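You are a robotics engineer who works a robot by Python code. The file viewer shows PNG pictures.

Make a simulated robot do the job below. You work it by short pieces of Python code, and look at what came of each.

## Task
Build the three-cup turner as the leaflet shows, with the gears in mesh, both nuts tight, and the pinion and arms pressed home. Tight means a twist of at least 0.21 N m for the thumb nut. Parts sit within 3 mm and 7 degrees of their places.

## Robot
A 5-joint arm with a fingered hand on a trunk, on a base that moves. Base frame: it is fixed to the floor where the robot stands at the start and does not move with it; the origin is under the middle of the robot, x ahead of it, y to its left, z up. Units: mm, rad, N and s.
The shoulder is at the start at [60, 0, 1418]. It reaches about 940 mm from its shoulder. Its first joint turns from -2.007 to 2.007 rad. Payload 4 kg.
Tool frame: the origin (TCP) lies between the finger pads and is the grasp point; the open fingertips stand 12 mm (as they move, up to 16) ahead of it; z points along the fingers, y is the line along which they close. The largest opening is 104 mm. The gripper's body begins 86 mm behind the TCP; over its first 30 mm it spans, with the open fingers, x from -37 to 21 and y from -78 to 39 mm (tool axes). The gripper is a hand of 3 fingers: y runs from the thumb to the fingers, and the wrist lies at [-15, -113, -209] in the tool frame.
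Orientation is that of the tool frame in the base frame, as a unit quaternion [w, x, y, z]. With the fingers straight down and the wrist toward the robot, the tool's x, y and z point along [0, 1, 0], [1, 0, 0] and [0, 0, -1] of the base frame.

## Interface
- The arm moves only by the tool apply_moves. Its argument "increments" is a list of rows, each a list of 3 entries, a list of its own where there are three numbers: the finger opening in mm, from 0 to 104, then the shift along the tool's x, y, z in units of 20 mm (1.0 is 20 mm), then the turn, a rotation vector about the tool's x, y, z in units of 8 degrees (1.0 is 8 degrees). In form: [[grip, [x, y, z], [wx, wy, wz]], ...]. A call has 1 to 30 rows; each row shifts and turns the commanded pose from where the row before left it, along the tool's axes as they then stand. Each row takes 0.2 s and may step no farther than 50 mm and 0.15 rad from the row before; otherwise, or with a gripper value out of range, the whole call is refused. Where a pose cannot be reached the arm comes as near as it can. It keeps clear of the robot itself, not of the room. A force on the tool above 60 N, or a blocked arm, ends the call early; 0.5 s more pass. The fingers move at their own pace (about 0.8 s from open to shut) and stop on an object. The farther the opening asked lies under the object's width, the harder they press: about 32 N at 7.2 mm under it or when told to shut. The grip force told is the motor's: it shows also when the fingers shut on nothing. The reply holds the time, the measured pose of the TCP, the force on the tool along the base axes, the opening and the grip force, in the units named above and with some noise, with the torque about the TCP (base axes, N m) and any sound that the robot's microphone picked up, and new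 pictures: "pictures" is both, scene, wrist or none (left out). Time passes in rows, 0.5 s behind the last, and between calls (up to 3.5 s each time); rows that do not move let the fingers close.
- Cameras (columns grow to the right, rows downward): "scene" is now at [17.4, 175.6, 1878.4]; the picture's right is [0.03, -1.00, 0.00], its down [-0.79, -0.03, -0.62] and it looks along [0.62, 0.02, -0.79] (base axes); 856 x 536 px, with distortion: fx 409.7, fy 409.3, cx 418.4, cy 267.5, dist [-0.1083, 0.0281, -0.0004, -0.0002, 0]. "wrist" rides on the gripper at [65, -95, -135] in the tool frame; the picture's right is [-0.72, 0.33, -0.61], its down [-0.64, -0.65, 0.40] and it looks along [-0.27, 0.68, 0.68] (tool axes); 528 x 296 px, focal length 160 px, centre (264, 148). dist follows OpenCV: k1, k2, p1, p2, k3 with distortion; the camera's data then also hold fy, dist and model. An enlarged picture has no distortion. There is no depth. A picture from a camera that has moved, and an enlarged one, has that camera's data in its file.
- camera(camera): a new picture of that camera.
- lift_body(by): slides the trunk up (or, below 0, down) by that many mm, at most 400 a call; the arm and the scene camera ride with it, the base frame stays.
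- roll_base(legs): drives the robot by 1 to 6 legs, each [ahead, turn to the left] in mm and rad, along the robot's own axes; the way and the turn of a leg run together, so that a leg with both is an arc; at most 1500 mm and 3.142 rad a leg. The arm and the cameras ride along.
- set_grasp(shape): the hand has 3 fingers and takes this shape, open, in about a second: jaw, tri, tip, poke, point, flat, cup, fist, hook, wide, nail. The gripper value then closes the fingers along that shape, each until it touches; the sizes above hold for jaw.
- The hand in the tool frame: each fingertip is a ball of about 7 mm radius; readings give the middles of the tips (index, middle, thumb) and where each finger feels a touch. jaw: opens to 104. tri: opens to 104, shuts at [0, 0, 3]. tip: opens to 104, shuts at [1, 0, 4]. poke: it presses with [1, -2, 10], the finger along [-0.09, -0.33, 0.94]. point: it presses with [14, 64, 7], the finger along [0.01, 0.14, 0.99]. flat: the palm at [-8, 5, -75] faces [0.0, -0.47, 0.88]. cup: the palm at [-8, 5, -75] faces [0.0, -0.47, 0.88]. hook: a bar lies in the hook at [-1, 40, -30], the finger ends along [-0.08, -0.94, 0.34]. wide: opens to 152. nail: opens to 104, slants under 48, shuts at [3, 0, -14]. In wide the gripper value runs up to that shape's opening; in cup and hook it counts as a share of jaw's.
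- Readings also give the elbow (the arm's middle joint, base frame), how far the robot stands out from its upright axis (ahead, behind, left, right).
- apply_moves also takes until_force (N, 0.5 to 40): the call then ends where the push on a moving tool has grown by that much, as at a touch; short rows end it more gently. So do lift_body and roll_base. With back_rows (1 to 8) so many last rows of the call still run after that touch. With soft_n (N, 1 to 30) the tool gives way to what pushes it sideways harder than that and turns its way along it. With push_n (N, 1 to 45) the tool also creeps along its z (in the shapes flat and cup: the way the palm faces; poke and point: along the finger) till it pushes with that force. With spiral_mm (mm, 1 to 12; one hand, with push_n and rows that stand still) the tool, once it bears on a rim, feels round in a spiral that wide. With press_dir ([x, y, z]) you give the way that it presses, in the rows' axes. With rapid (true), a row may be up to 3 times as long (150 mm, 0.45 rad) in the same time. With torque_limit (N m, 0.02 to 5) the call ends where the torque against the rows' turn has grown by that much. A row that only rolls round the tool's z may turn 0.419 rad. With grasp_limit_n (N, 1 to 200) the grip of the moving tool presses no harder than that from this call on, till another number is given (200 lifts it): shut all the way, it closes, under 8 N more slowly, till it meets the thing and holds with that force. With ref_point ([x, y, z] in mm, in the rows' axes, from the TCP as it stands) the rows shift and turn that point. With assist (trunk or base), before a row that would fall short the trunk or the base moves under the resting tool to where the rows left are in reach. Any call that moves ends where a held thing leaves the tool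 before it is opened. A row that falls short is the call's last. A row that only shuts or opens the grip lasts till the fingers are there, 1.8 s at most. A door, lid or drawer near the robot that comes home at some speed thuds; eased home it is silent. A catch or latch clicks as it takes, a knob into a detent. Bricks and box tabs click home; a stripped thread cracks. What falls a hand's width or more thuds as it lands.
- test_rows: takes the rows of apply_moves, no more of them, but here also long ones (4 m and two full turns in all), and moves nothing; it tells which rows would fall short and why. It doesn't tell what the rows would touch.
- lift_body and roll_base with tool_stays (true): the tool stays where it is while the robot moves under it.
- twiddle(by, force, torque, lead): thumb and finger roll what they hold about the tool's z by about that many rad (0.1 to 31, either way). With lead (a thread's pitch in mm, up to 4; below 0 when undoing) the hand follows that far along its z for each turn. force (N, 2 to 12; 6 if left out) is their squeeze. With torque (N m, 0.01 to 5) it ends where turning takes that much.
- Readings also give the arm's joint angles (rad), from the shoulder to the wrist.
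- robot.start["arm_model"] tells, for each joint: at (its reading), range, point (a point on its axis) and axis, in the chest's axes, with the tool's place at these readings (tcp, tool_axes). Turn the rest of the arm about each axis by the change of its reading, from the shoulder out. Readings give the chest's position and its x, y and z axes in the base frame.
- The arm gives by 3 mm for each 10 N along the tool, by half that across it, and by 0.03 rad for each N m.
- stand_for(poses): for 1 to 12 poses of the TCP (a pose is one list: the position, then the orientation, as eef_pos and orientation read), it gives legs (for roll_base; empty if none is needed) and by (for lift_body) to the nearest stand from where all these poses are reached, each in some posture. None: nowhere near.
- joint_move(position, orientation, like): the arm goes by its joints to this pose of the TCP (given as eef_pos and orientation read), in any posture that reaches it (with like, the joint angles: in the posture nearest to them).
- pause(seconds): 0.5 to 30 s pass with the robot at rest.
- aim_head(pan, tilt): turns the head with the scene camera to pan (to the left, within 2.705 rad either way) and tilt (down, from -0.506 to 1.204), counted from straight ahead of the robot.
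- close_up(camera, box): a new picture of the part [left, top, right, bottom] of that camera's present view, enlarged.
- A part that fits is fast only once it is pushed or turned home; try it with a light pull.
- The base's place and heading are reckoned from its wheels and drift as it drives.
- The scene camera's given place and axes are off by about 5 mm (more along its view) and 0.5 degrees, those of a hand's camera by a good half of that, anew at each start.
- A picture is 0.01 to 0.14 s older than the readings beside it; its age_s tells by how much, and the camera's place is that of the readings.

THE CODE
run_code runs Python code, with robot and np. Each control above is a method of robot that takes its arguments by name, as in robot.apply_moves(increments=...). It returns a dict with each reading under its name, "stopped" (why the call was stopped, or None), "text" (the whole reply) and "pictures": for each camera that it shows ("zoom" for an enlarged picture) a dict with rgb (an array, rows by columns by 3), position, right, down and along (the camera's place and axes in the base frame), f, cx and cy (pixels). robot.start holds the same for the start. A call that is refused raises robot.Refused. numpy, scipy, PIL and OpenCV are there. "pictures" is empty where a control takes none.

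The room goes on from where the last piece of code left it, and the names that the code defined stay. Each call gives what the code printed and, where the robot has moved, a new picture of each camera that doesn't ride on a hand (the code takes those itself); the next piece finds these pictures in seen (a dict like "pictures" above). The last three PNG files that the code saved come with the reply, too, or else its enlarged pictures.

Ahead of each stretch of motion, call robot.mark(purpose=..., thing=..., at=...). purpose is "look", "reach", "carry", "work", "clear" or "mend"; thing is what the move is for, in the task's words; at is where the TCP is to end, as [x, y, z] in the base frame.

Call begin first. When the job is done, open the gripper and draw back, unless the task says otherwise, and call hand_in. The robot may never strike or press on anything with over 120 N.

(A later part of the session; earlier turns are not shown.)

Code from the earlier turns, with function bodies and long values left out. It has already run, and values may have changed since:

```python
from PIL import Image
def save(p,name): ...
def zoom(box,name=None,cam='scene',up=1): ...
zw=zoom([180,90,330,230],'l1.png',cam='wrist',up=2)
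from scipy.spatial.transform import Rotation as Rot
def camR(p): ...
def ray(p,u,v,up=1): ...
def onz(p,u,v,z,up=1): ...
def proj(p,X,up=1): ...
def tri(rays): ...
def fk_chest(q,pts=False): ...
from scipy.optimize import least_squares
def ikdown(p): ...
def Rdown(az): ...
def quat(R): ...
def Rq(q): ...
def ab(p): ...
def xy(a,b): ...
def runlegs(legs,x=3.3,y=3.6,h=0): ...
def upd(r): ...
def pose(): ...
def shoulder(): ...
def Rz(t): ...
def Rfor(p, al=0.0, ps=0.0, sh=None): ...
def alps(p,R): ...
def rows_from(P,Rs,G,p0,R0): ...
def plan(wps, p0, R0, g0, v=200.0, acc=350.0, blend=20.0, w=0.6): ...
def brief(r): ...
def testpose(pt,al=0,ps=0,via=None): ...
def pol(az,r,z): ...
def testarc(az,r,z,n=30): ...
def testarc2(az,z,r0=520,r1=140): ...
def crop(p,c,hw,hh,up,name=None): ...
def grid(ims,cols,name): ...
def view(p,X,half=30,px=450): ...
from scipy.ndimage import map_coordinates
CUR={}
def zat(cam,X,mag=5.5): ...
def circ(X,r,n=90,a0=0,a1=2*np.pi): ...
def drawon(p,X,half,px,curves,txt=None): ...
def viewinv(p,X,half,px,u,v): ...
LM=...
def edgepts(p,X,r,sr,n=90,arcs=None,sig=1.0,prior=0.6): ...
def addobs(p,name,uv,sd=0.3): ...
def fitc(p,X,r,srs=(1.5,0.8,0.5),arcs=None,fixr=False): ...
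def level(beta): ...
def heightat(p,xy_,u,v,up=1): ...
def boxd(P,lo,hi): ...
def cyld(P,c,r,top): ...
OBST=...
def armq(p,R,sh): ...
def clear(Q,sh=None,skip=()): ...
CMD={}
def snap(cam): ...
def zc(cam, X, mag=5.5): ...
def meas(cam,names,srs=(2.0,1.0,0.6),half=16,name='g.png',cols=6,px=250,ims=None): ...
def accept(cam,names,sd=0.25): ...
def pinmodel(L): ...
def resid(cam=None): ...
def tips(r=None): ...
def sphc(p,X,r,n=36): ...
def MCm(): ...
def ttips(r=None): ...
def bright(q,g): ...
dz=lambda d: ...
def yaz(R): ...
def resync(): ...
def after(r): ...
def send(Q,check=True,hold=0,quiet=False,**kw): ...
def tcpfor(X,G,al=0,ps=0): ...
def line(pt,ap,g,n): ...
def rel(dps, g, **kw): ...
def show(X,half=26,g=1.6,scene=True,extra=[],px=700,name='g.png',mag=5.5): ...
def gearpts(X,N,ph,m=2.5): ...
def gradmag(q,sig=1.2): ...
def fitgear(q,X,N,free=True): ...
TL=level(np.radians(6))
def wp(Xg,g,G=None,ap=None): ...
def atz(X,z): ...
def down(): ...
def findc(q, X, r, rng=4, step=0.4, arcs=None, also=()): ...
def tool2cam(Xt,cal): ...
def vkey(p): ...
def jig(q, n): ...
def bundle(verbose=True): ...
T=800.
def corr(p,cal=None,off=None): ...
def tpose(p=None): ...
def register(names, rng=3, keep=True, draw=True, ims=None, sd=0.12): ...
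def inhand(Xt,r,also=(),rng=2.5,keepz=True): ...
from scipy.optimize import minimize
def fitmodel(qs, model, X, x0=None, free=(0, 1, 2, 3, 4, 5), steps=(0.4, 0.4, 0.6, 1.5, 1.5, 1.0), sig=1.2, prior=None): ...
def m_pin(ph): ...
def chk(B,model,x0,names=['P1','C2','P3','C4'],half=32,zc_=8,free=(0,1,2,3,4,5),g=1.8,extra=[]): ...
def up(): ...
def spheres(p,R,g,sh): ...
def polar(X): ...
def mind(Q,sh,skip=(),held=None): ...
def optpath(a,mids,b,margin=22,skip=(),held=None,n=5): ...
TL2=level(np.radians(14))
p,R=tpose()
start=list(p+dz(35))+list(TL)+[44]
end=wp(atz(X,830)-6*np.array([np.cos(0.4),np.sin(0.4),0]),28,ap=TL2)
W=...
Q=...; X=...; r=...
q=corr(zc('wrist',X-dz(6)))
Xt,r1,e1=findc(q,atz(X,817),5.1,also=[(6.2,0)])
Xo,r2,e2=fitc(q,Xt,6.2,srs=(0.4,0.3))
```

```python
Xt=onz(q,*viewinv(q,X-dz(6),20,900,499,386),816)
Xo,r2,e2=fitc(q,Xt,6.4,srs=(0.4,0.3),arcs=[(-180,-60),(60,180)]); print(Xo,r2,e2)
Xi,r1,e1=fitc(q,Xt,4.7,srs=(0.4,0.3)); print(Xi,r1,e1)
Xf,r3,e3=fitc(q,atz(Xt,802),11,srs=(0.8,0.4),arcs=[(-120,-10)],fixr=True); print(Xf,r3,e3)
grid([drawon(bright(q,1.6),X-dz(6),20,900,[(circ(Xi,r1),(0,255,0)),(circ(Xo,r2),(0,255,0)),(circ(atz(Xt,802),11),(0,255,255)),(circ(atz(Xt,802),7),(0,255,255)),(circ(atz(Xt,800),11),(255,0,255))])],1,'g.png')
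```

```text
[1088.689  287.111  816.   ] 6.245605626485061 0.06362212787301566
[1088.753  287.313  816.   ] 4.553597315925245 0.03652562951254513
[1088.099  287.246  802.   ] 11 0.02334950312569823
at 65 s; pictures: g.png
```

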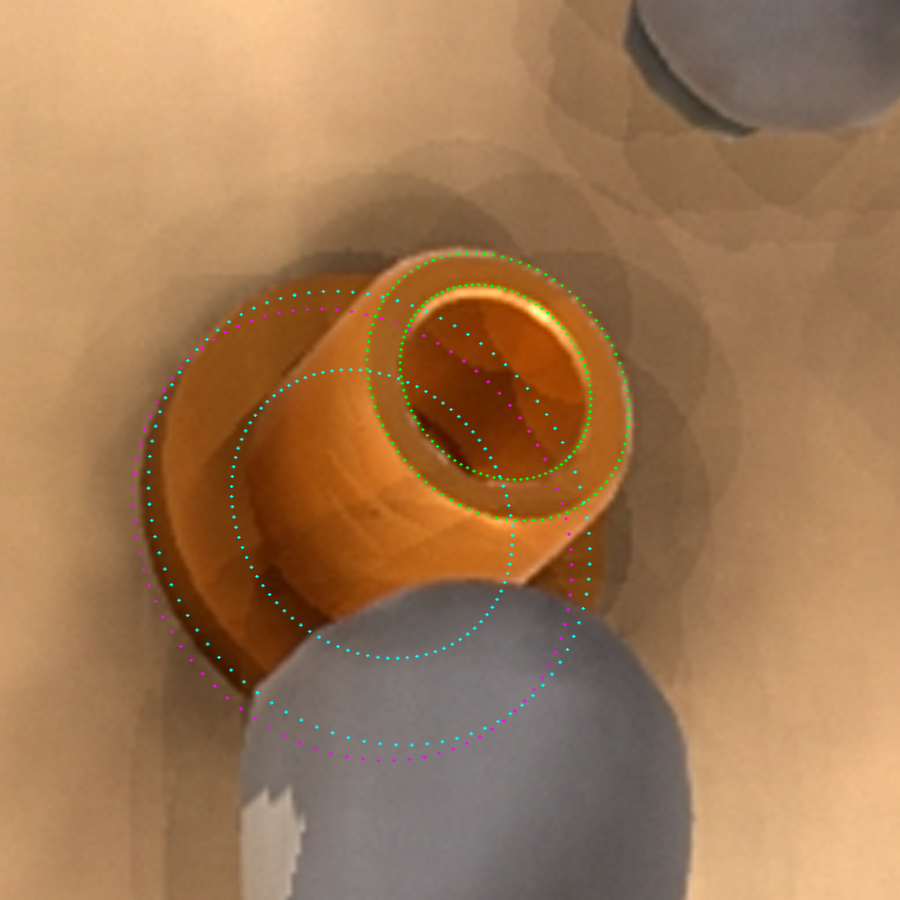

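```python
XA=np.array([1088.7,287.2,816.]); GN=np.array([2.6,-0.6,-14.2])
Q=plan([wp(atz(XA,821),27,ap=TL2),wp(atz(XA,812.5),27,ap=TL2)],CMD['p'],CMD['R'],28,v=40,acc=100,blend=4)
r=send(Q)
def m_bush(ph=0): return np.vstack([circ([0,0,16],4.55,50),circ([0,0,16],6.3,60)])
register(['idlerA'],draw=False); q=show(XA-dz(6),half=30,mag=5); Xi,r1,e1=findc(q,XA,4.55,also=[(6.3,0)],rng=3); print(Xi,r1,e1)
tp=ttips(); print(tp[[0,2]],tp[[0,2]].mean(0)); p,R=tpose(); print('bush top in tool',R.T@(Xi-p))
```

```text
{'clock': 66.3, 'eef_pos': [1089.6, 287.9, 798.2], 'contact_force': [-0.8, 0.8, -0.1], 'ft_torque': [0.0, -0.02, 0.0], 'opening': 28.3, 'gripper_force': 0.0, 'fingertips': [[2.4, 20.6, -13.8], [-9.0, -3.9, -47.7], [3.0, -21.3, -15.0]], 'joint angles': [-0.365, 1.751, 0.0, 0.572, 0.0, 0.133, 0.391], 'chest position': [346.5, -0.1, 1310.2], 'stopped': None}
  > joints allow a turn about the tool's z of: [0.0, 0.0]
   true [1088.52  286.89  798.19] err [-0.74 -1.25  0.09] [ 0.7 -1.2  3.5]
  idlerA [-0.48 -0.61] r 9.00 e 0.01 
  jig [ 0.45  0.44  0.18  0.09  0.12 -0.51] max res 0.01
[1089.148  286.908  816.   ] 4.615740715145387 0.05326943095350996
[[1109.559  287.453  812.357]
 [1067.705  285.446  813.619]] [1088.632  286.449  812.988]
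bush top in tool [  3.847   0.194 -17.217]
at 66 s; pictures: scene, g.png
```

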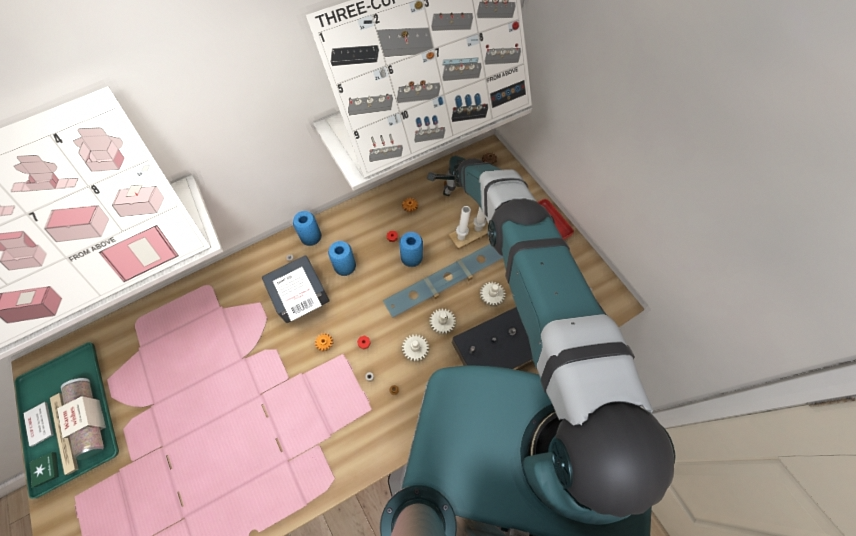

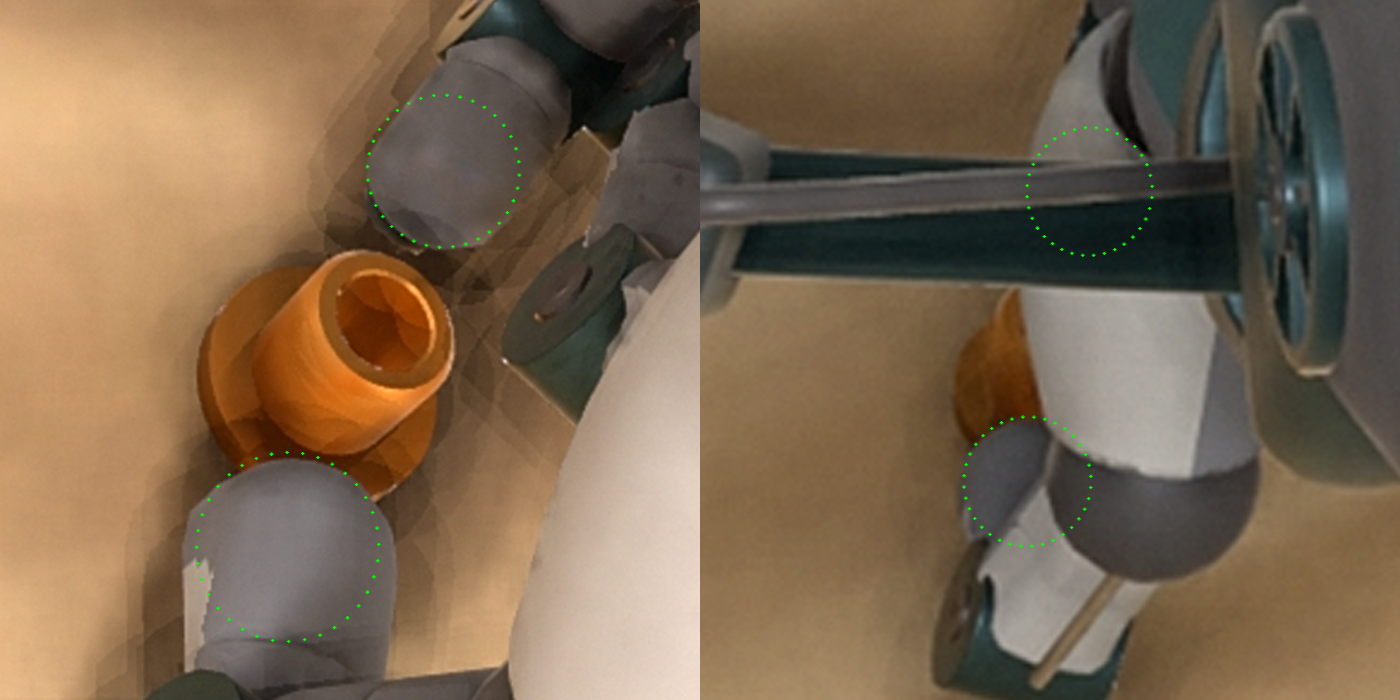

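```python
r=rel([[0.4,0.4,-1.5],[0,0,0]],[27,0],grasp_limit_n=10)
register(['idlerA'],draw=False); q=show(XA-dz(6),half=30,mag=5); Xi,r1,e1=findc(q,XA,4.55,also=[(6.3,0)],rng=3); print(Xi,r1,e1)
tp=ttips(); print(tp[[0,2]],tp[[0,2]].mean(0)); p,R=tpose(); print('bush top in tool',R.T@(Xi-p))
```

```text
{'clock': 67.8, 'eef_pos': [1090.1, 288.2, 795.8], 'contact_force': [1.0, 0.0, 0.3], 'ft_torque': [-0.01, 0.0, 0.03], 'opening': 9.5, 'gripper_force': 10.1, 'fingertips': [[3.1, 9.8, -13.4], [-9.1, -4.2, -50.2], [3.1, -14.2, -15.2]], 'joint angles': [-0.365, 1.761, 0.0, 0.559, 0.0, 0.136, 0.393], 'chest position': [346.6, 0.0, 1310.2], 'stopped': None}
  > touch: [[1.3, 5.4, -10.8], -, [1.2, -8.5, -12.3]]
  > joints allow a turn about the tool's z of: [0.0, 0.0]
   true [1088.49  287.61  796.44] moved [-0.46  0.27 -1.93]
  idlerA [-0.54 -0.03] r 8.99 e 0.01 
  jig [ 0.51  0.01 -0.02 -0.01 -0.02 -0.21] max res 0.01
[1086.307  286.93   816.   ] 4.548573162517645 0.04104648516164638
[[1098.78   287.923  810.18 ]
 [1074.836  286.207  811.895]] [1086.808  287.065  811.038]
bush top in tool [  4.192  -2.701 -19.143]
at 68 s; pictures: scene, g.png
```

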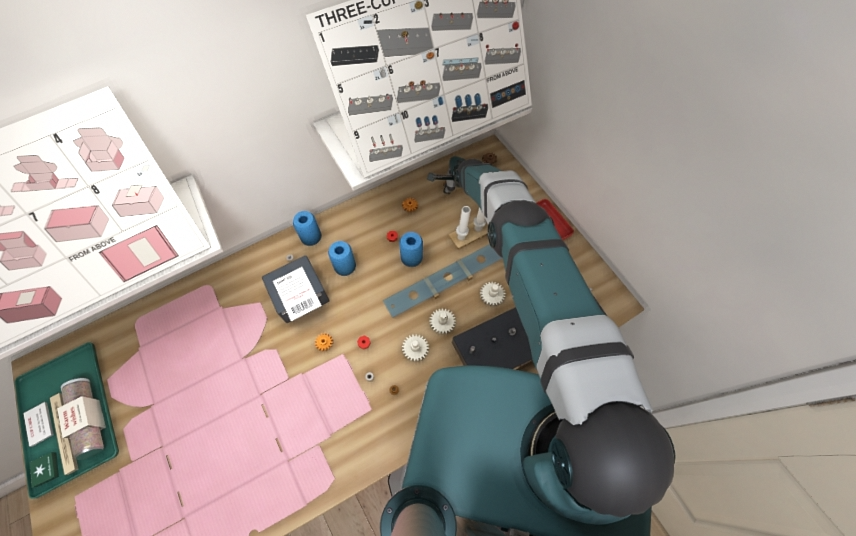

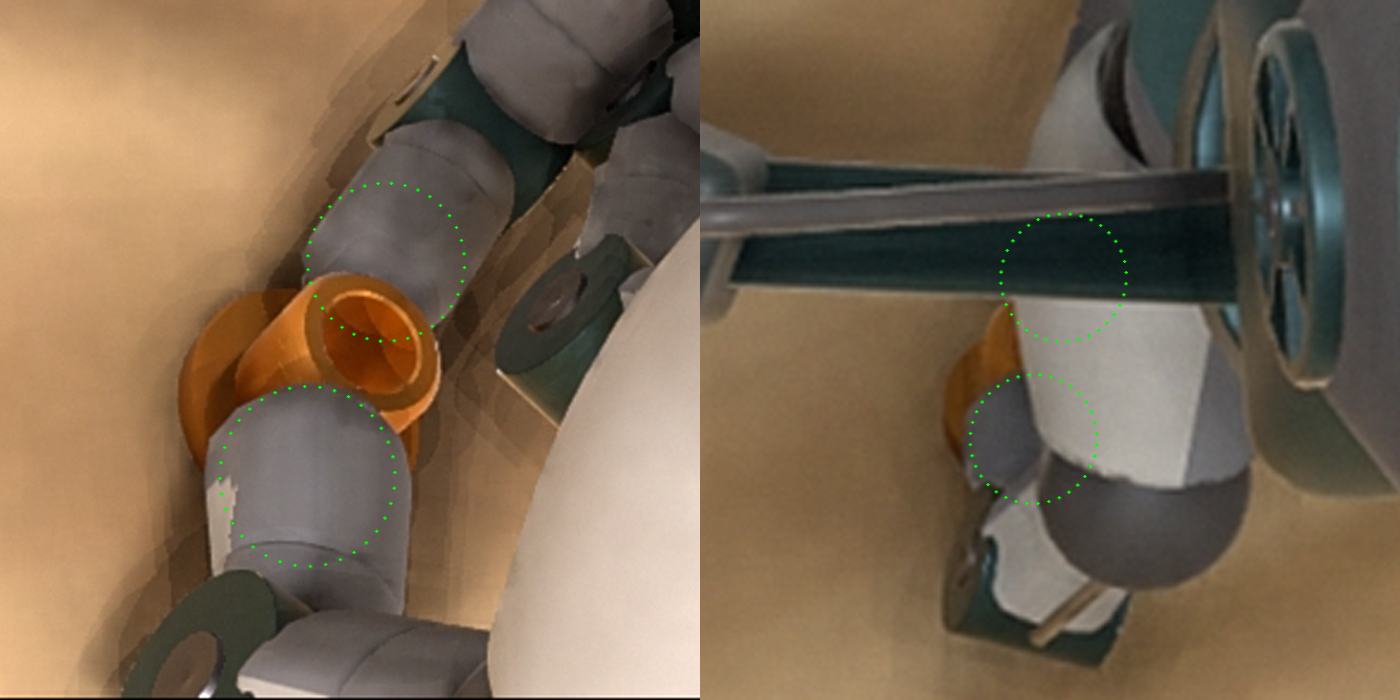

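```python
robot.mark(purpose='carry',thing='bush',at=[773,-69,845])
TOPB=R.T@(Xi-p); BOT=R.T@(Xi-dz(16)-p); TL=TL2
start=list(p+dz(14)-3*np.array([.9,.4,0]))+list(TL)+[0]
end=wp(atz(LM['P5'],869),0,G=BOT)
W=optpath(start,[list(pol(26,680,850))+list(TL)+[0],list(pol(29,600,890))+list(TL)+[0],list(pol(28,510,915))+list(TL)+[0],list(pol(8,400,895))+list(TL)+[0]],end,held=[list(BOT)+[12]],skip=('table','P6'))
Q=plan([start]+W,p,R,0,v=170,acc=280,blend=12); print(np.array(W).round(1),len(Q)); print(clear(Q))
r=send(Q)
w=CUR['wrist']; Image.fromarray(w['rgb']).resize((1584,888),Image.LANCZOS).save('w.png')
```

```text
min clearance 22.0
[[994.  296.4 871.9   0.    0.4   0. ]
 [908.6 282.3 918.7   0.    0.4   0. ]
 [845.2 214.  929.1   0.    0.4   0. ]
 [806.6  85.8 904.1   0.    0.4   0. ]
 [775.4 -69.7 865.4   0.    0.4   0. ]] 22
({'shelf': (36.3, 2, 31), 'arm1': (22.1, 9, 3), 'arm2': (30.4, 0, 31), 'table': (31.8, 0, 15), 'P6': (21.3, 21, 4)}, 341, 685)
{'clock': 72.7, 'eef_pos': [774.0, -68.1, 866.8], 'contact_force': [-0.2, -0.3, 0.2], 'ft_torque': [0.02, -0.02, -0.02], 'opening': 7.6, 'gripper_force': 10.0, 'fingertips': [[3.9, 10.6, -13.3], [-7.3, -3.5, -58.8], [2.1, -12.6, -14.2]], 'joint angles': [0.255, 1.161, 0.0, 2.32, 0.0, -1.025, 0.4], 'chest position': [346.5, -0.3, 1310.2], 'stopped': None}
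  > touch: [[3.6, 6.0, -11.4], -, [1.9, -7.8, -12.0]]
  > joints allow a turn about the tool's z of: [0.0, 0.0]
   true [774.6  -68.85 865.07] err [-0.8   0.8  -0.34] [ 2.7 -3.  -2.4]
at 73 s; pictures: scene, w.png
```

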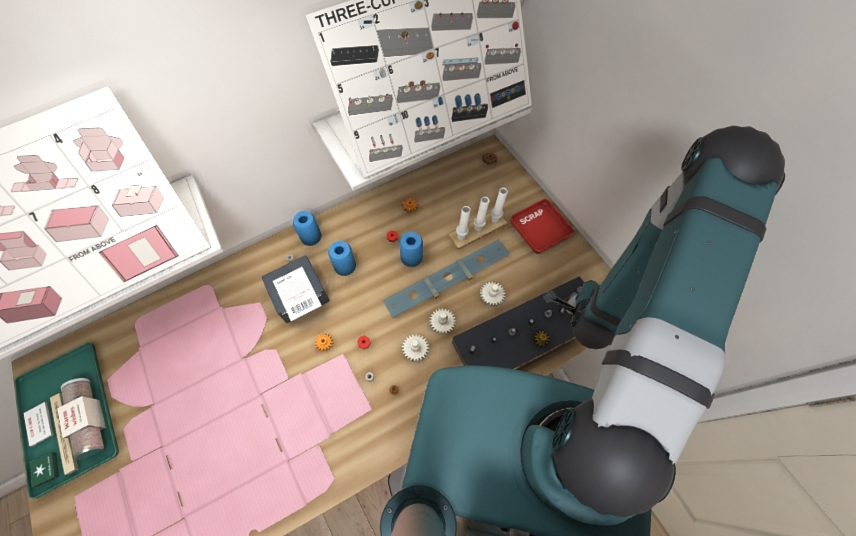

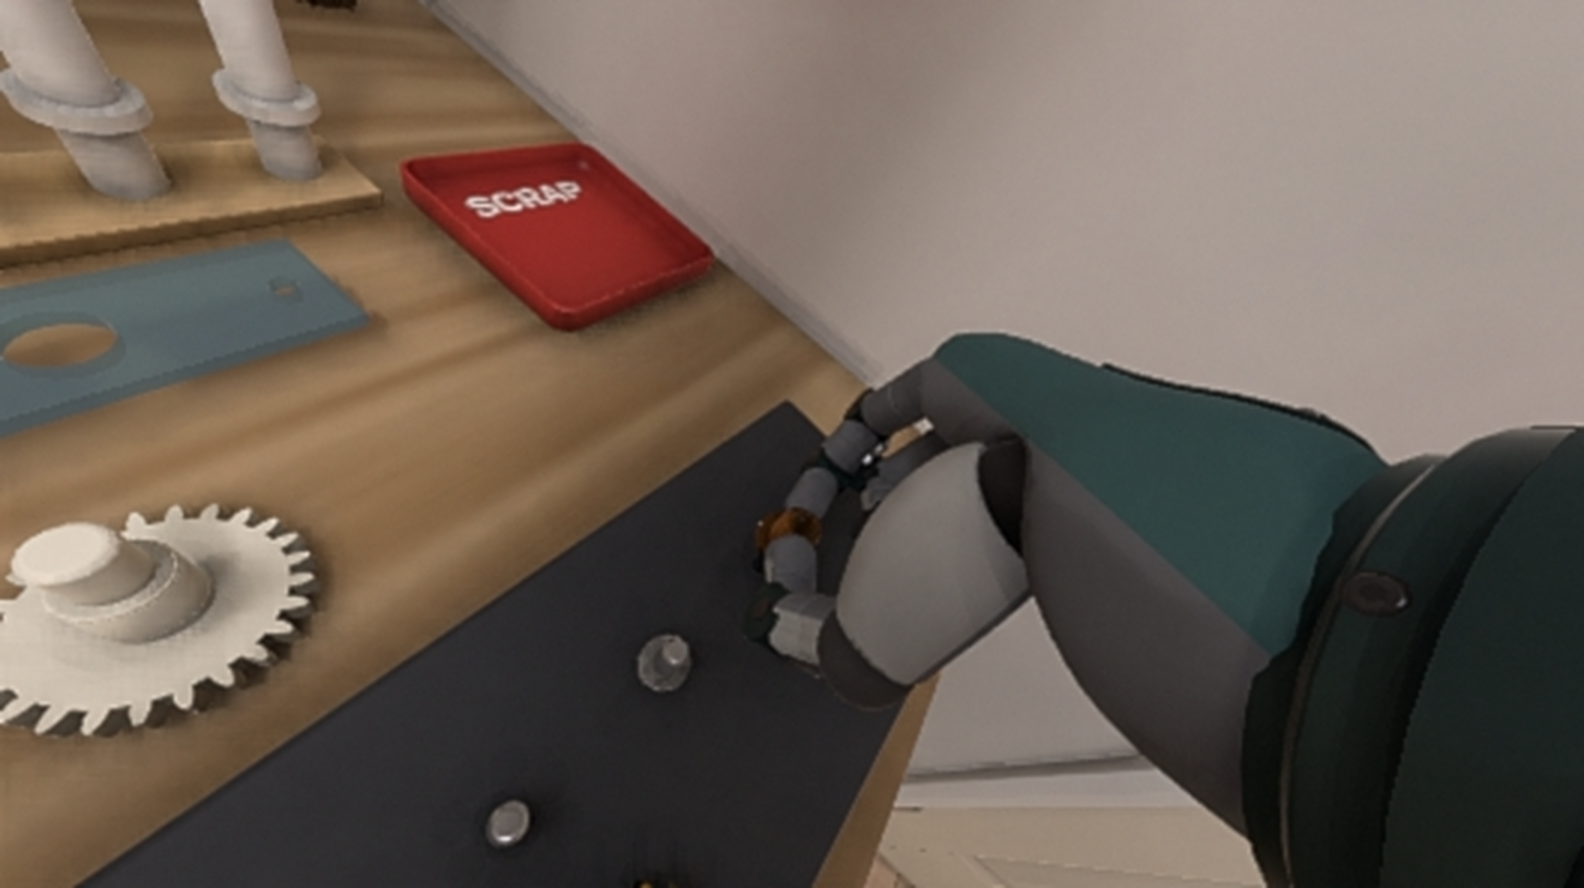

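```python
snap('scene'); ims=meas('scene',['P1','C2','P3','big1'],srs=(1.5,0.8,0.5))
register(['P4','C4','P3','big1'],ims=ims)
p,R=tpose(); Xt=p+R@TOPB; q=show(Xt-dz(8),half=22,mag=6,g=2.2,extra=[(circ(Xt,4.55),(0,255,255)),(circ(Xt-dz(13.5),11),(0,255,255)),(circ(LM['P5'],4),(255,0,255))],px=750)
```

```text
s P1 d [-0.11 -0.1 ] r 3.90 e 0.06
s C2 d [-0.01 -0.17] r 8.03 e 0.04
s P3 d [-0.07 -0.02] r 3.80 e 0.14
s big1 d [-0.18  0.07] r 6.95 e 0.06
  P4 [0.59 1.36] r 3.97 e 0.03 
  C4 [0.62 1.33] r 7.99 e 0.02 
  P3 [0.7  1.25] r 3.97 e 0.02 
  big1 [0.73 1.07] r 7.10 e 0.06 
  jig [-0.62 -1.18  0.31 -0.29  0.36  1.  ] max res 0.03
at 73 s; pictures: reg.png, g.png
```

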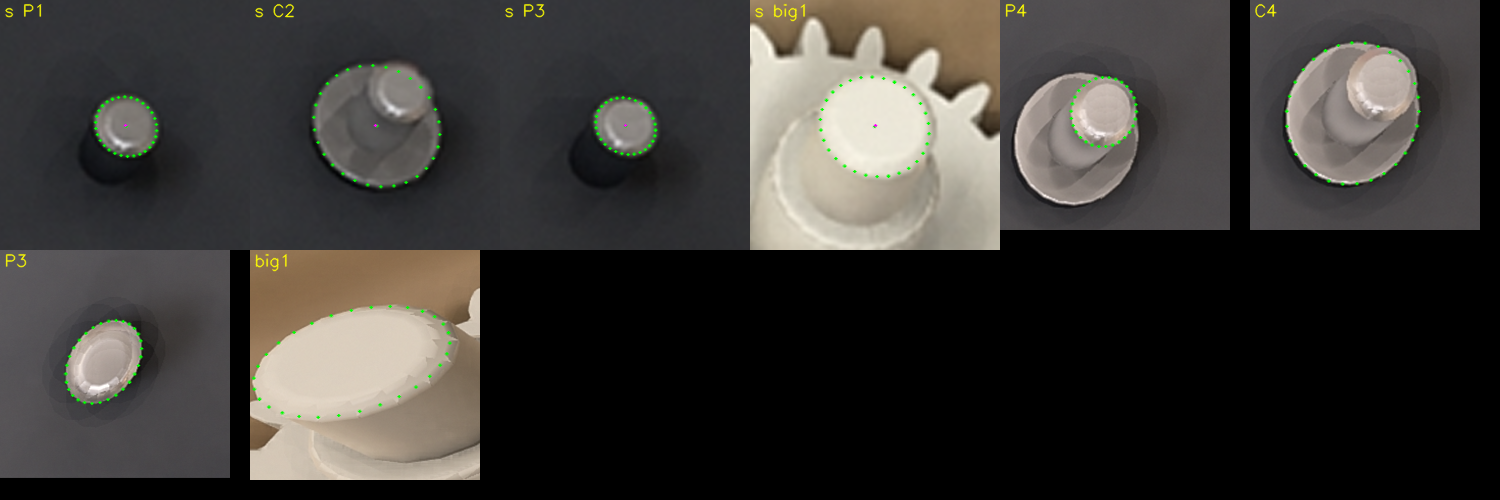

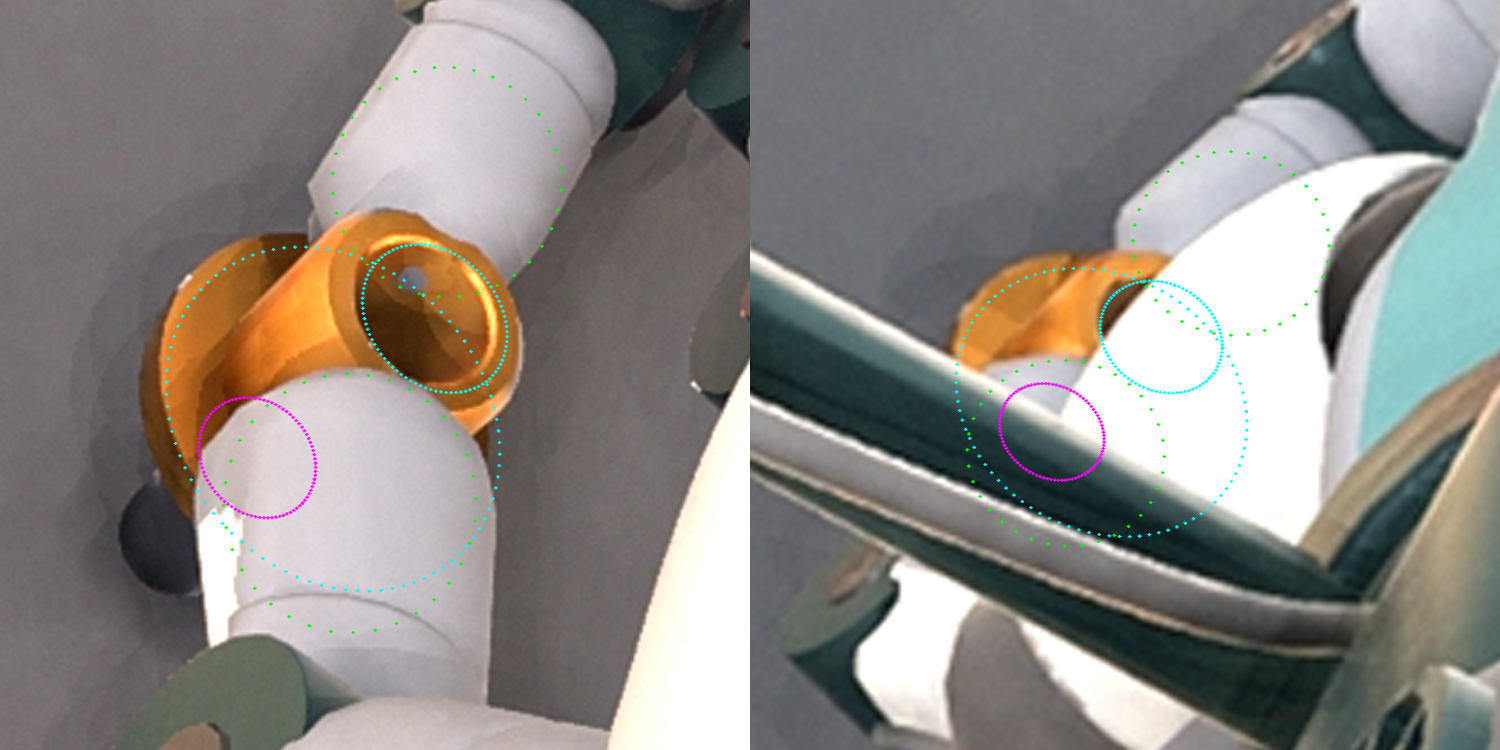

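```python
def arc(r,z,a0,a1,n=30):
    t=np.radians(np.linspace(a0,a1,n)); return np.c_[r*np.cos(t),r*np.sin(t),0*t+z]
def fitmulti(items,X,x0=None,free=(0,1,2,3,4),steps=(0.4,0.4,0.6,1.5,1.5,1.),sig=1.2,tiltsd=None):
    # items: (picture, model function of phase); a shared pose
    x0=np.zeros(6) if x0 is None else np.array(x0,float); free=list(free); Gs=[gradmag(q,sig) for q,m in items]; Gs=[G/np.percentile(G,95) for G in Gs]
    def pts(x,m): return np.array(X)+x[:3]+m(x[5])@Rot.from_rotvec(np.radians([x[3],x[4],0])).as_matrix().T
    def sc(y):
        x=x0.copy(); x[free]=y; s=0
        for (q,m),G in zip(items,Gs):
            uv=proj(q,pts(x,m)); s+=map_coordinates(G,[uv[:,1],uv[:,0]],order=1,cval=0).mean()
        return -s+(0 if tiltsd is None else 0.01*(x[3]**2+x[4]**2)/tiltsd**2)
    best=None; rs=np.random.RandomState(0)
    for tr in range(6):
        y=x0[free]+(rs.randn(len(free))*np.array(steps)[free] if tr else 0)
        for k in (1,0.4):
            s=minimize(sc,y,method='Nelder-Mead',options={'initial_simplex':np.vstack([y,y+np.diag(np.array(steps)[free]*k)]),'xatol':0.01,'fatol':1e-5,'maxiter':1200}); y=s.x
        if best is None or s.fun<best[0]: best=(s.fun,y)
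    x=x0.copy(); x[free]=best[1]; return x,[pts(x,m) for q,m in items],-best[0]
def fitbush(B,x0=None,scene=True,name='g.png'):
    p,R=tpose(); ya=yaz(R); qw=corr(zc('wrist',B+dz(8),6))
    mw=lambda ph:np.vstack([arc(4.55,16,0,350,40),arc(6.3,16,ya+30,ya+170,20),arc(6.4,16,ya-130,ya-50,12),arc(11,2.5,ya+50,ya+160,35),arc(11,0,ya+100,ya+150,15)])
    ms=lambda ph:np.vstack([arc(11,2.5,ya+40,ya+90,25),arc(11,0,ya+90,ya+130,15)])
    items=[(qw,mw)]
    snap('scene'); zs_=zc('scene',B+dz(8),7); qs=corr(zs_)
    if scene: items.append((qs,ms))
    x,P,s=fitmulti(items,B,x0,tiltsd=3); print('bush',x.round(2),round(s,2),'bottom',(B+x[:3]).round(2))
    if not scene: P.append(B+x[:3]+ms(0))
    grid([drawon(bright(v,2.0),B+dz(8),22,700,[(PP,(0,255,0))]) for v,PP in zip((qw,qs),P)],2,name); return B+x[:3],x
p,R=tpose(); B=p+R@BOT; print(B)
B1,x=fitbush(B,[0.5,0.5,0,0,0,0],scene=False,name='l1.png')
B2,x=fitbush(B,[0.5,0.5,0,0,0,0]); print(LM['P5'])
```

```text
[771.378 -69.059 868.97 ]
bush [ 2.3  -0.8  -2.63  1.24 -1.44  0.  ] 1.15 bottom [773.68 -69.86 866.34]
bush [ 2.02 -0.36 -1.84  1.25 -1.84  0.  ] 2.28 bottom [773.39 -69.42 867.13]
[772.812 -68.644 861.098]
at 73 s; pictures: l1.png, g.png
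```

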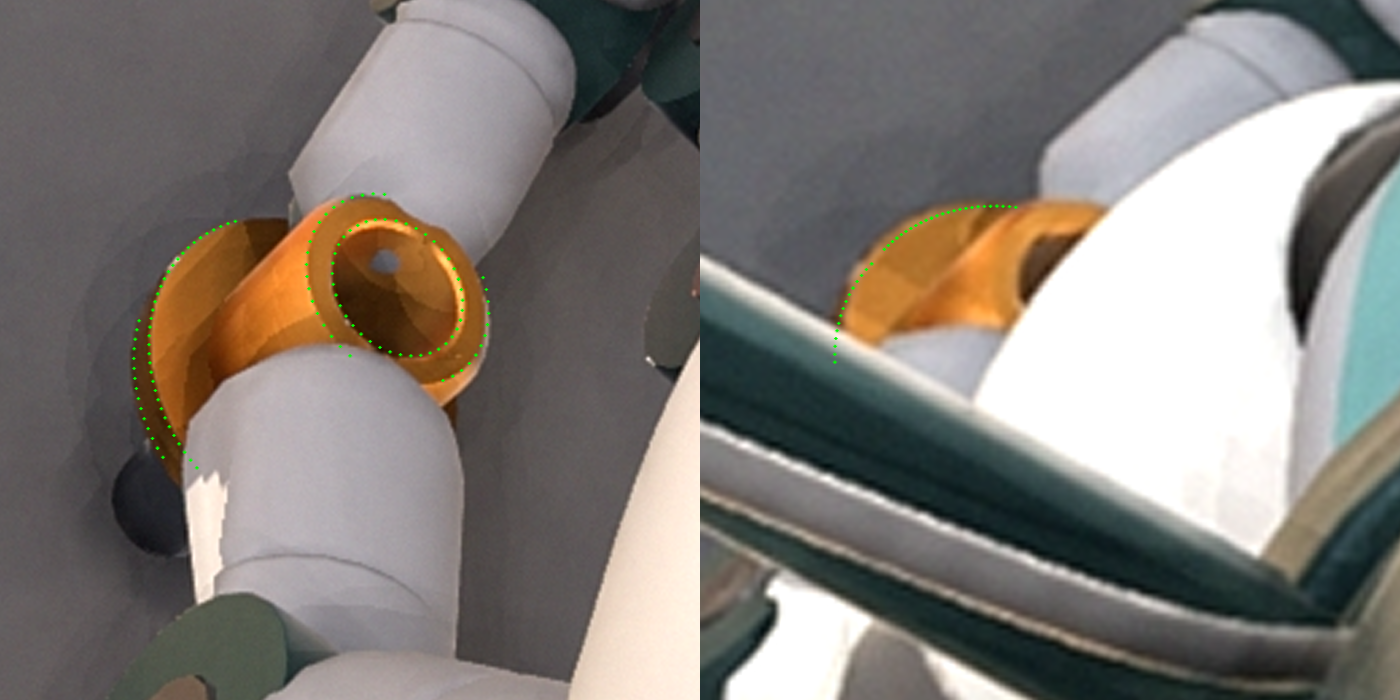

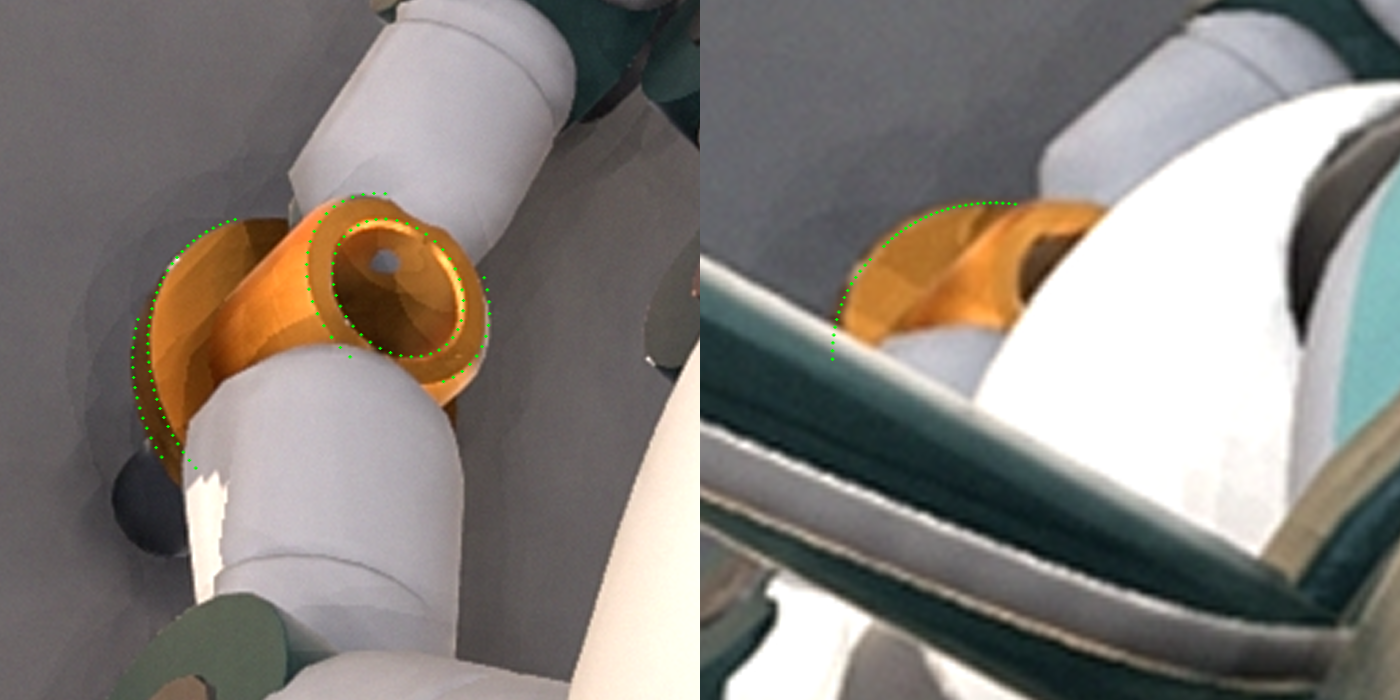

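```python
p,R=tpose(); BOT=R.T@(B2-p); d=LM['P5']-B2
r=rel([[d[0],d[1],-2]]+[[0,0,-2]]*5+[[0,0,-1.5]]*4+[[0,0,-1]]*4,0,until_force=4)
register(['P4','C4','P3','big1'],draw=False); p,R=tpose(); B=p+R@BOT; print('by hand',B)
B2,x=fitbush(B,[0,0,0,0,0,0])
```

```text
{'clock': 74.6, 'eef_pos': [773.6, -69.2, 856.9], 'contact_force': [2.5, -1.1, 0.4], 'ft_torque': [-0.01, 0.01, 0.0], 'opening': 7.6, 'gripper_force': 9.9, 'fingertips': [[3.9, 10.6, -13.3], [-7.3, -3.5, -58.8], [2.9, -13.7, -16.1]], 'joint angles': [0.255, 1.19, 0.0, 2.3, 0.0, -1.037, 0.4], 'chest position': [346.7, -0.4, 1310.2], 'stopped': "stopped in row 7: the force on the tool changed by as much as was asked; the commanded pose now lies on the row's line, as far along as the tool got"}
  > touch: [[2.4, 6.1, -10.3], -, [2.0, -6.9, -13.4]]
  > joints allow a turn about the tool's z of: [0.0, 0.0]
  > stopped in row 7: the force on the tool changed by as much as was asked; the commanded pose now lies on the row's line, as far along as the tool got
   true [772.74 -68.1  858.22] moved [-1.23  1.96 -7.16]
  P4 [-0.24  1.22] r 4.01 e 0.03 
  C4 [-0.22  1.24] r 8.10 e 0.02 
  P3 [-0.63  1.59] r 4.02 e 0.02 
  big1 [0.38 2.86] r 7.15 e 0.03 
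  jig [ 0.58 -1.58 -1.52 -1.82  0.09  0.21] max res 0.05
by hand [772.732 -69.077 858.455]
bush [ 0.19 -0.28  0.79  1.01 -2.43  0.  ] 2.3 bottom [772.92 -69.35 859.25]
at 75 s; pictures: scene, g.png
```

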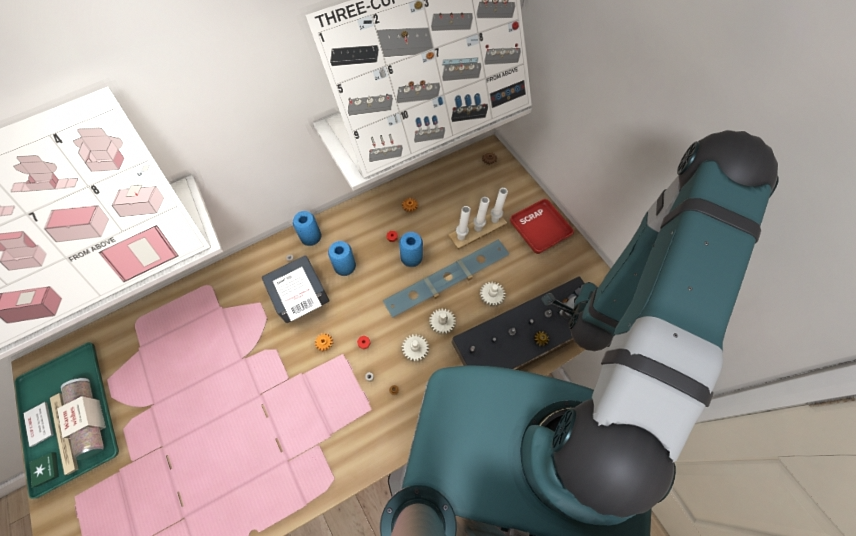

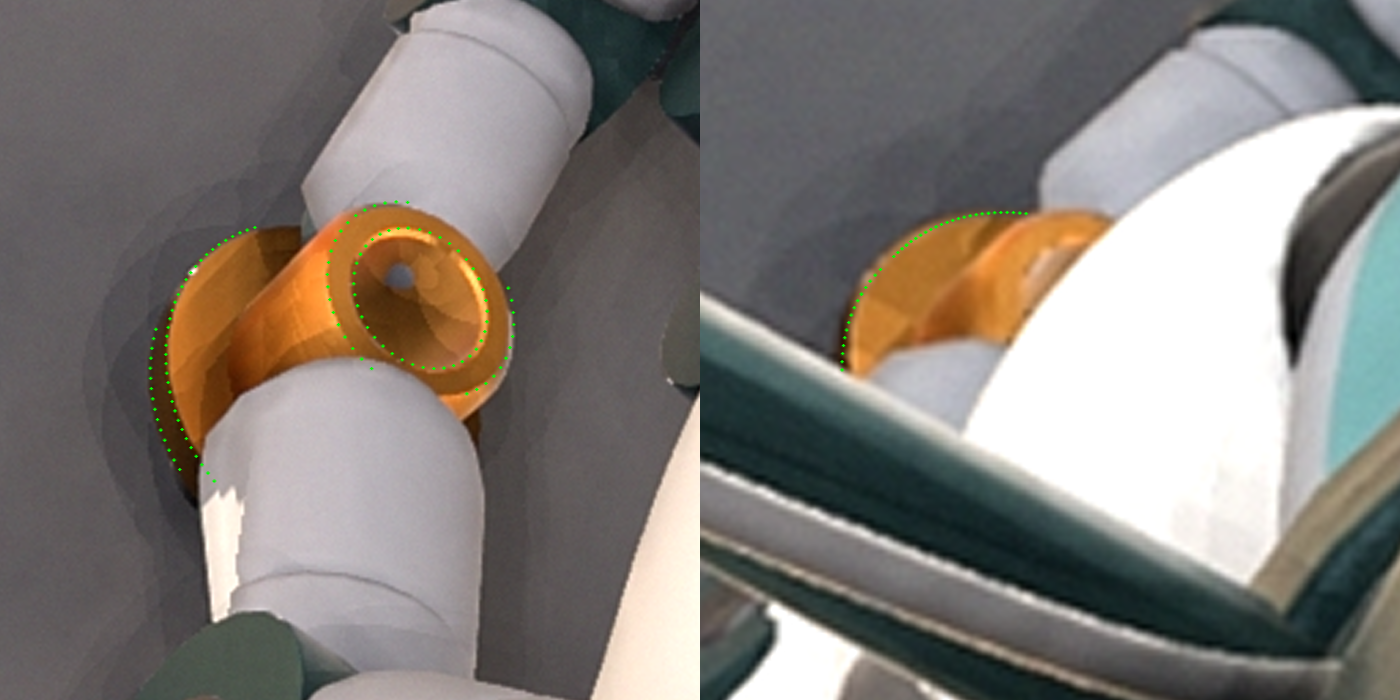

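```python
r=rel([[0.3,0,-1.5]]+[[0,0,-1.5]]*5+[[0,0,-1]]*5,0,until_force=7)
register(['P4','C4','P3','big1'],draw=False); p,R=tpose(); B=p+R@BOT; print('by hand',B)
B2,x=fitbush(B,[0,0,0,0,0,0])
```

```text
{'clock': 77.0, 'eef_pos': [775.6, -68.8, 843.6], 'contact_force': [1.8, -0.6, 1.3], 'ft_torque': [-0.02, -0.02, 0.01], 'opening': 7.5, 'gripper_force': 10.1, 'fingertips': [[3.9, 10.6, -13.3], [-7.3, -3.5, -58.8], [2.9, -12.4, -15.4]], 'joint angles': [0.255, 1.234, 0.0, 2.264, 0.0, -1.044, 0.4], 'chest position': [346.8, -0.3, 1310.2], 'stopped': None}
  > touch: [[2.9, 5.1, -10.7], -, [1.9, -8.0, -13.7]]
  > joints allow a turn about the tool's z of: [0.0, 0.0]
   true [774.75 -69.99 842.59] moved [  1.43  -0.27 -14.12]
  P4 [0.35 0.47] r 3.96 e 0.02 
  C4 [0.4  0.46] r 8.00 e 0.02 
  P3 [0.36 0.4 ] r 3.97 e 0.02 
big1 out of view
  jig [-0.39 -0.43  0.08  0.01  0.19 -0.11] max res 0.03
by hand [773.774 -69.776 844.421]
bush [ 0.41 -0.23  0.73  0.29 -2.91  0.  ] 2.4 bottom [774.18 -70.   845.15]
at 77 s; pictures: scene, g.png
```

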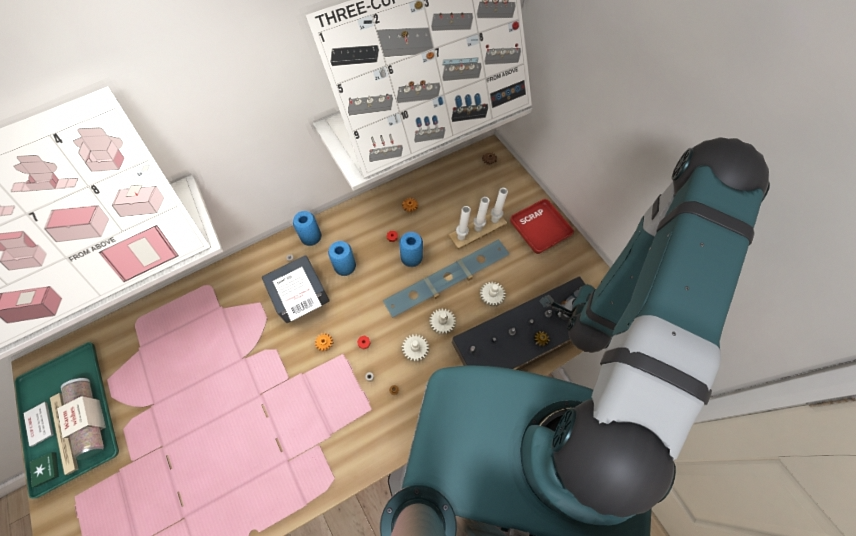

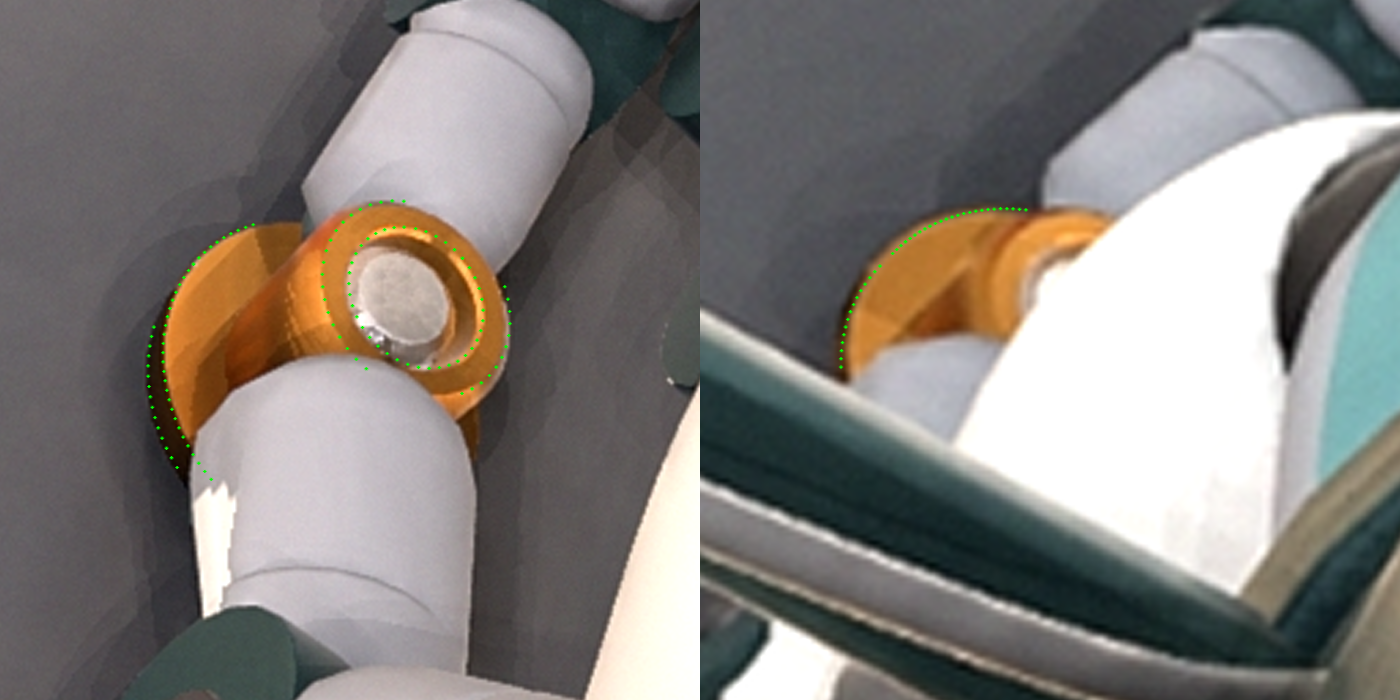

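```python
robot.mark(purpose='clear',thing='bush',at=[775,-70,963])
r=rel([[0,0,0]],26)
r=upd(robot.lift_body(by=120)); brief(r); resync()
LM['bushC']=onz(corr(zw),513,493,816.3,2); print(LM['bushC'],polar(LM['bushC']),polar(LM['bushB']))
Z0=(0.,0.); GN=np.array([2.6,-1.0,-14.2]); X=LM['bushB']
p,R=tpose(); end=wp(atz(X,830),27,ap=Z0)
W=[list(pol(20,320,925))+[0,0.15,27],list(pol(50,300,872))+[0,0,27],list(pol(70,292,835))+[0,0,27],end]
Q=plan(W,p,R,26,v=190,acc=300,blend=25,w=0.6); print(len(Q),clear(Q))
robot.mark(purpose='reach',thing='bush',at=[float(v) for v in end[:3]])
r=send(Q)
w=CUR['wrist']; Image.fromarray(w['rgb']).resize((1584,888),Image.LANCZOS).save('w.png')
q=show(X-dz(5),half=35,mag=4.5)
```

```text
{'clock': 78.1, 'eef_pos': [773.8, -67.6, 841.5], 'contact_force': [-0.3, 4.2, -0.7], 'ft_torque': [-0.15, 0.04, 0.22], 'opening': 27.5, 'gripper_force': 0.0, 'fingertips': [[3.5, 21.0, -14.4], [-8.5, -4.2, -49.8], [2.3, -21.1, -15.4]], 'joint angles': [0.255, 1.239, 0.0, 2.264, 0.0, -1.047, 0.394], 'chest position': [346.5, 0.2, 1310.2], 'stopped': None}
  > mean force: [1.1, 1.21, 0.04]
  > touch: [[-4.3, 53.7, -41.9], -, -]
  > joints allow a turn about the tool's z of: [0.0, 0.0]
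   true [772.48 -67.74 841.24] moved [-1.88  2.68 -1.43]
{'clock': 80.3, 'eef_pos': [773.5, -68.2, 961.2], 'contact_force': [-0.4, -0.2, 0.4], 'ft_torque': [0.0, 0.04, 0.0], 'opening': 25.5, 'gripper_force': 0.1, 'fingertips': [[2.2, 20.2, -13.1], [-8.6, -4.2, -48.5], [2.3, -21.1, -15.4]], 'joint angles': [0.255, 1.241, 0.0, 2.262, 0.0, -1.049, 0.4], 'chest position': [348.6, -1.0, 1430.8], 'stopped': None}
[444.827 190.759 816.3  ] (np.float64(79.30458890811238), np.float64(195.20388795652454)) (np.float64(73.64349157766182), np.float64(292.1257183087282))
19 ({'big2': (16.3, 14, 0), 'P0': (30.1, 10, 20)}, 353, 444)
{'clock': 84.4, 'eef_pos': [496.4, 278.7, 815.6], 'contact_force': [-0.2, 1.0, 0.2], 'ft_torque': [-0.01, 0.03, 0.03], 'opening': 27.8, 'gripper_force': 0.1, 'fingertips': [[1.6, 20.8, -14.7], [-8.6, -4.2, -48.5], [1.7, -21.7, -15.1]], 'joint angles': [-1.213, 1.703, 0.0, 1.981, 0.0, -1.189, -0.01], 'chest position': [348.4, -0.8, 1430.7], 'stopped': None}
  > joints allow a turn about the tool's z of: [0.0, 0.0]
   true [495.99 278.97 816.11] err [ 2.34 -0.34  0.31] [-1.2 -6.2 -4.3]
at 84 s; pictures: scene, w.png, g.png
```

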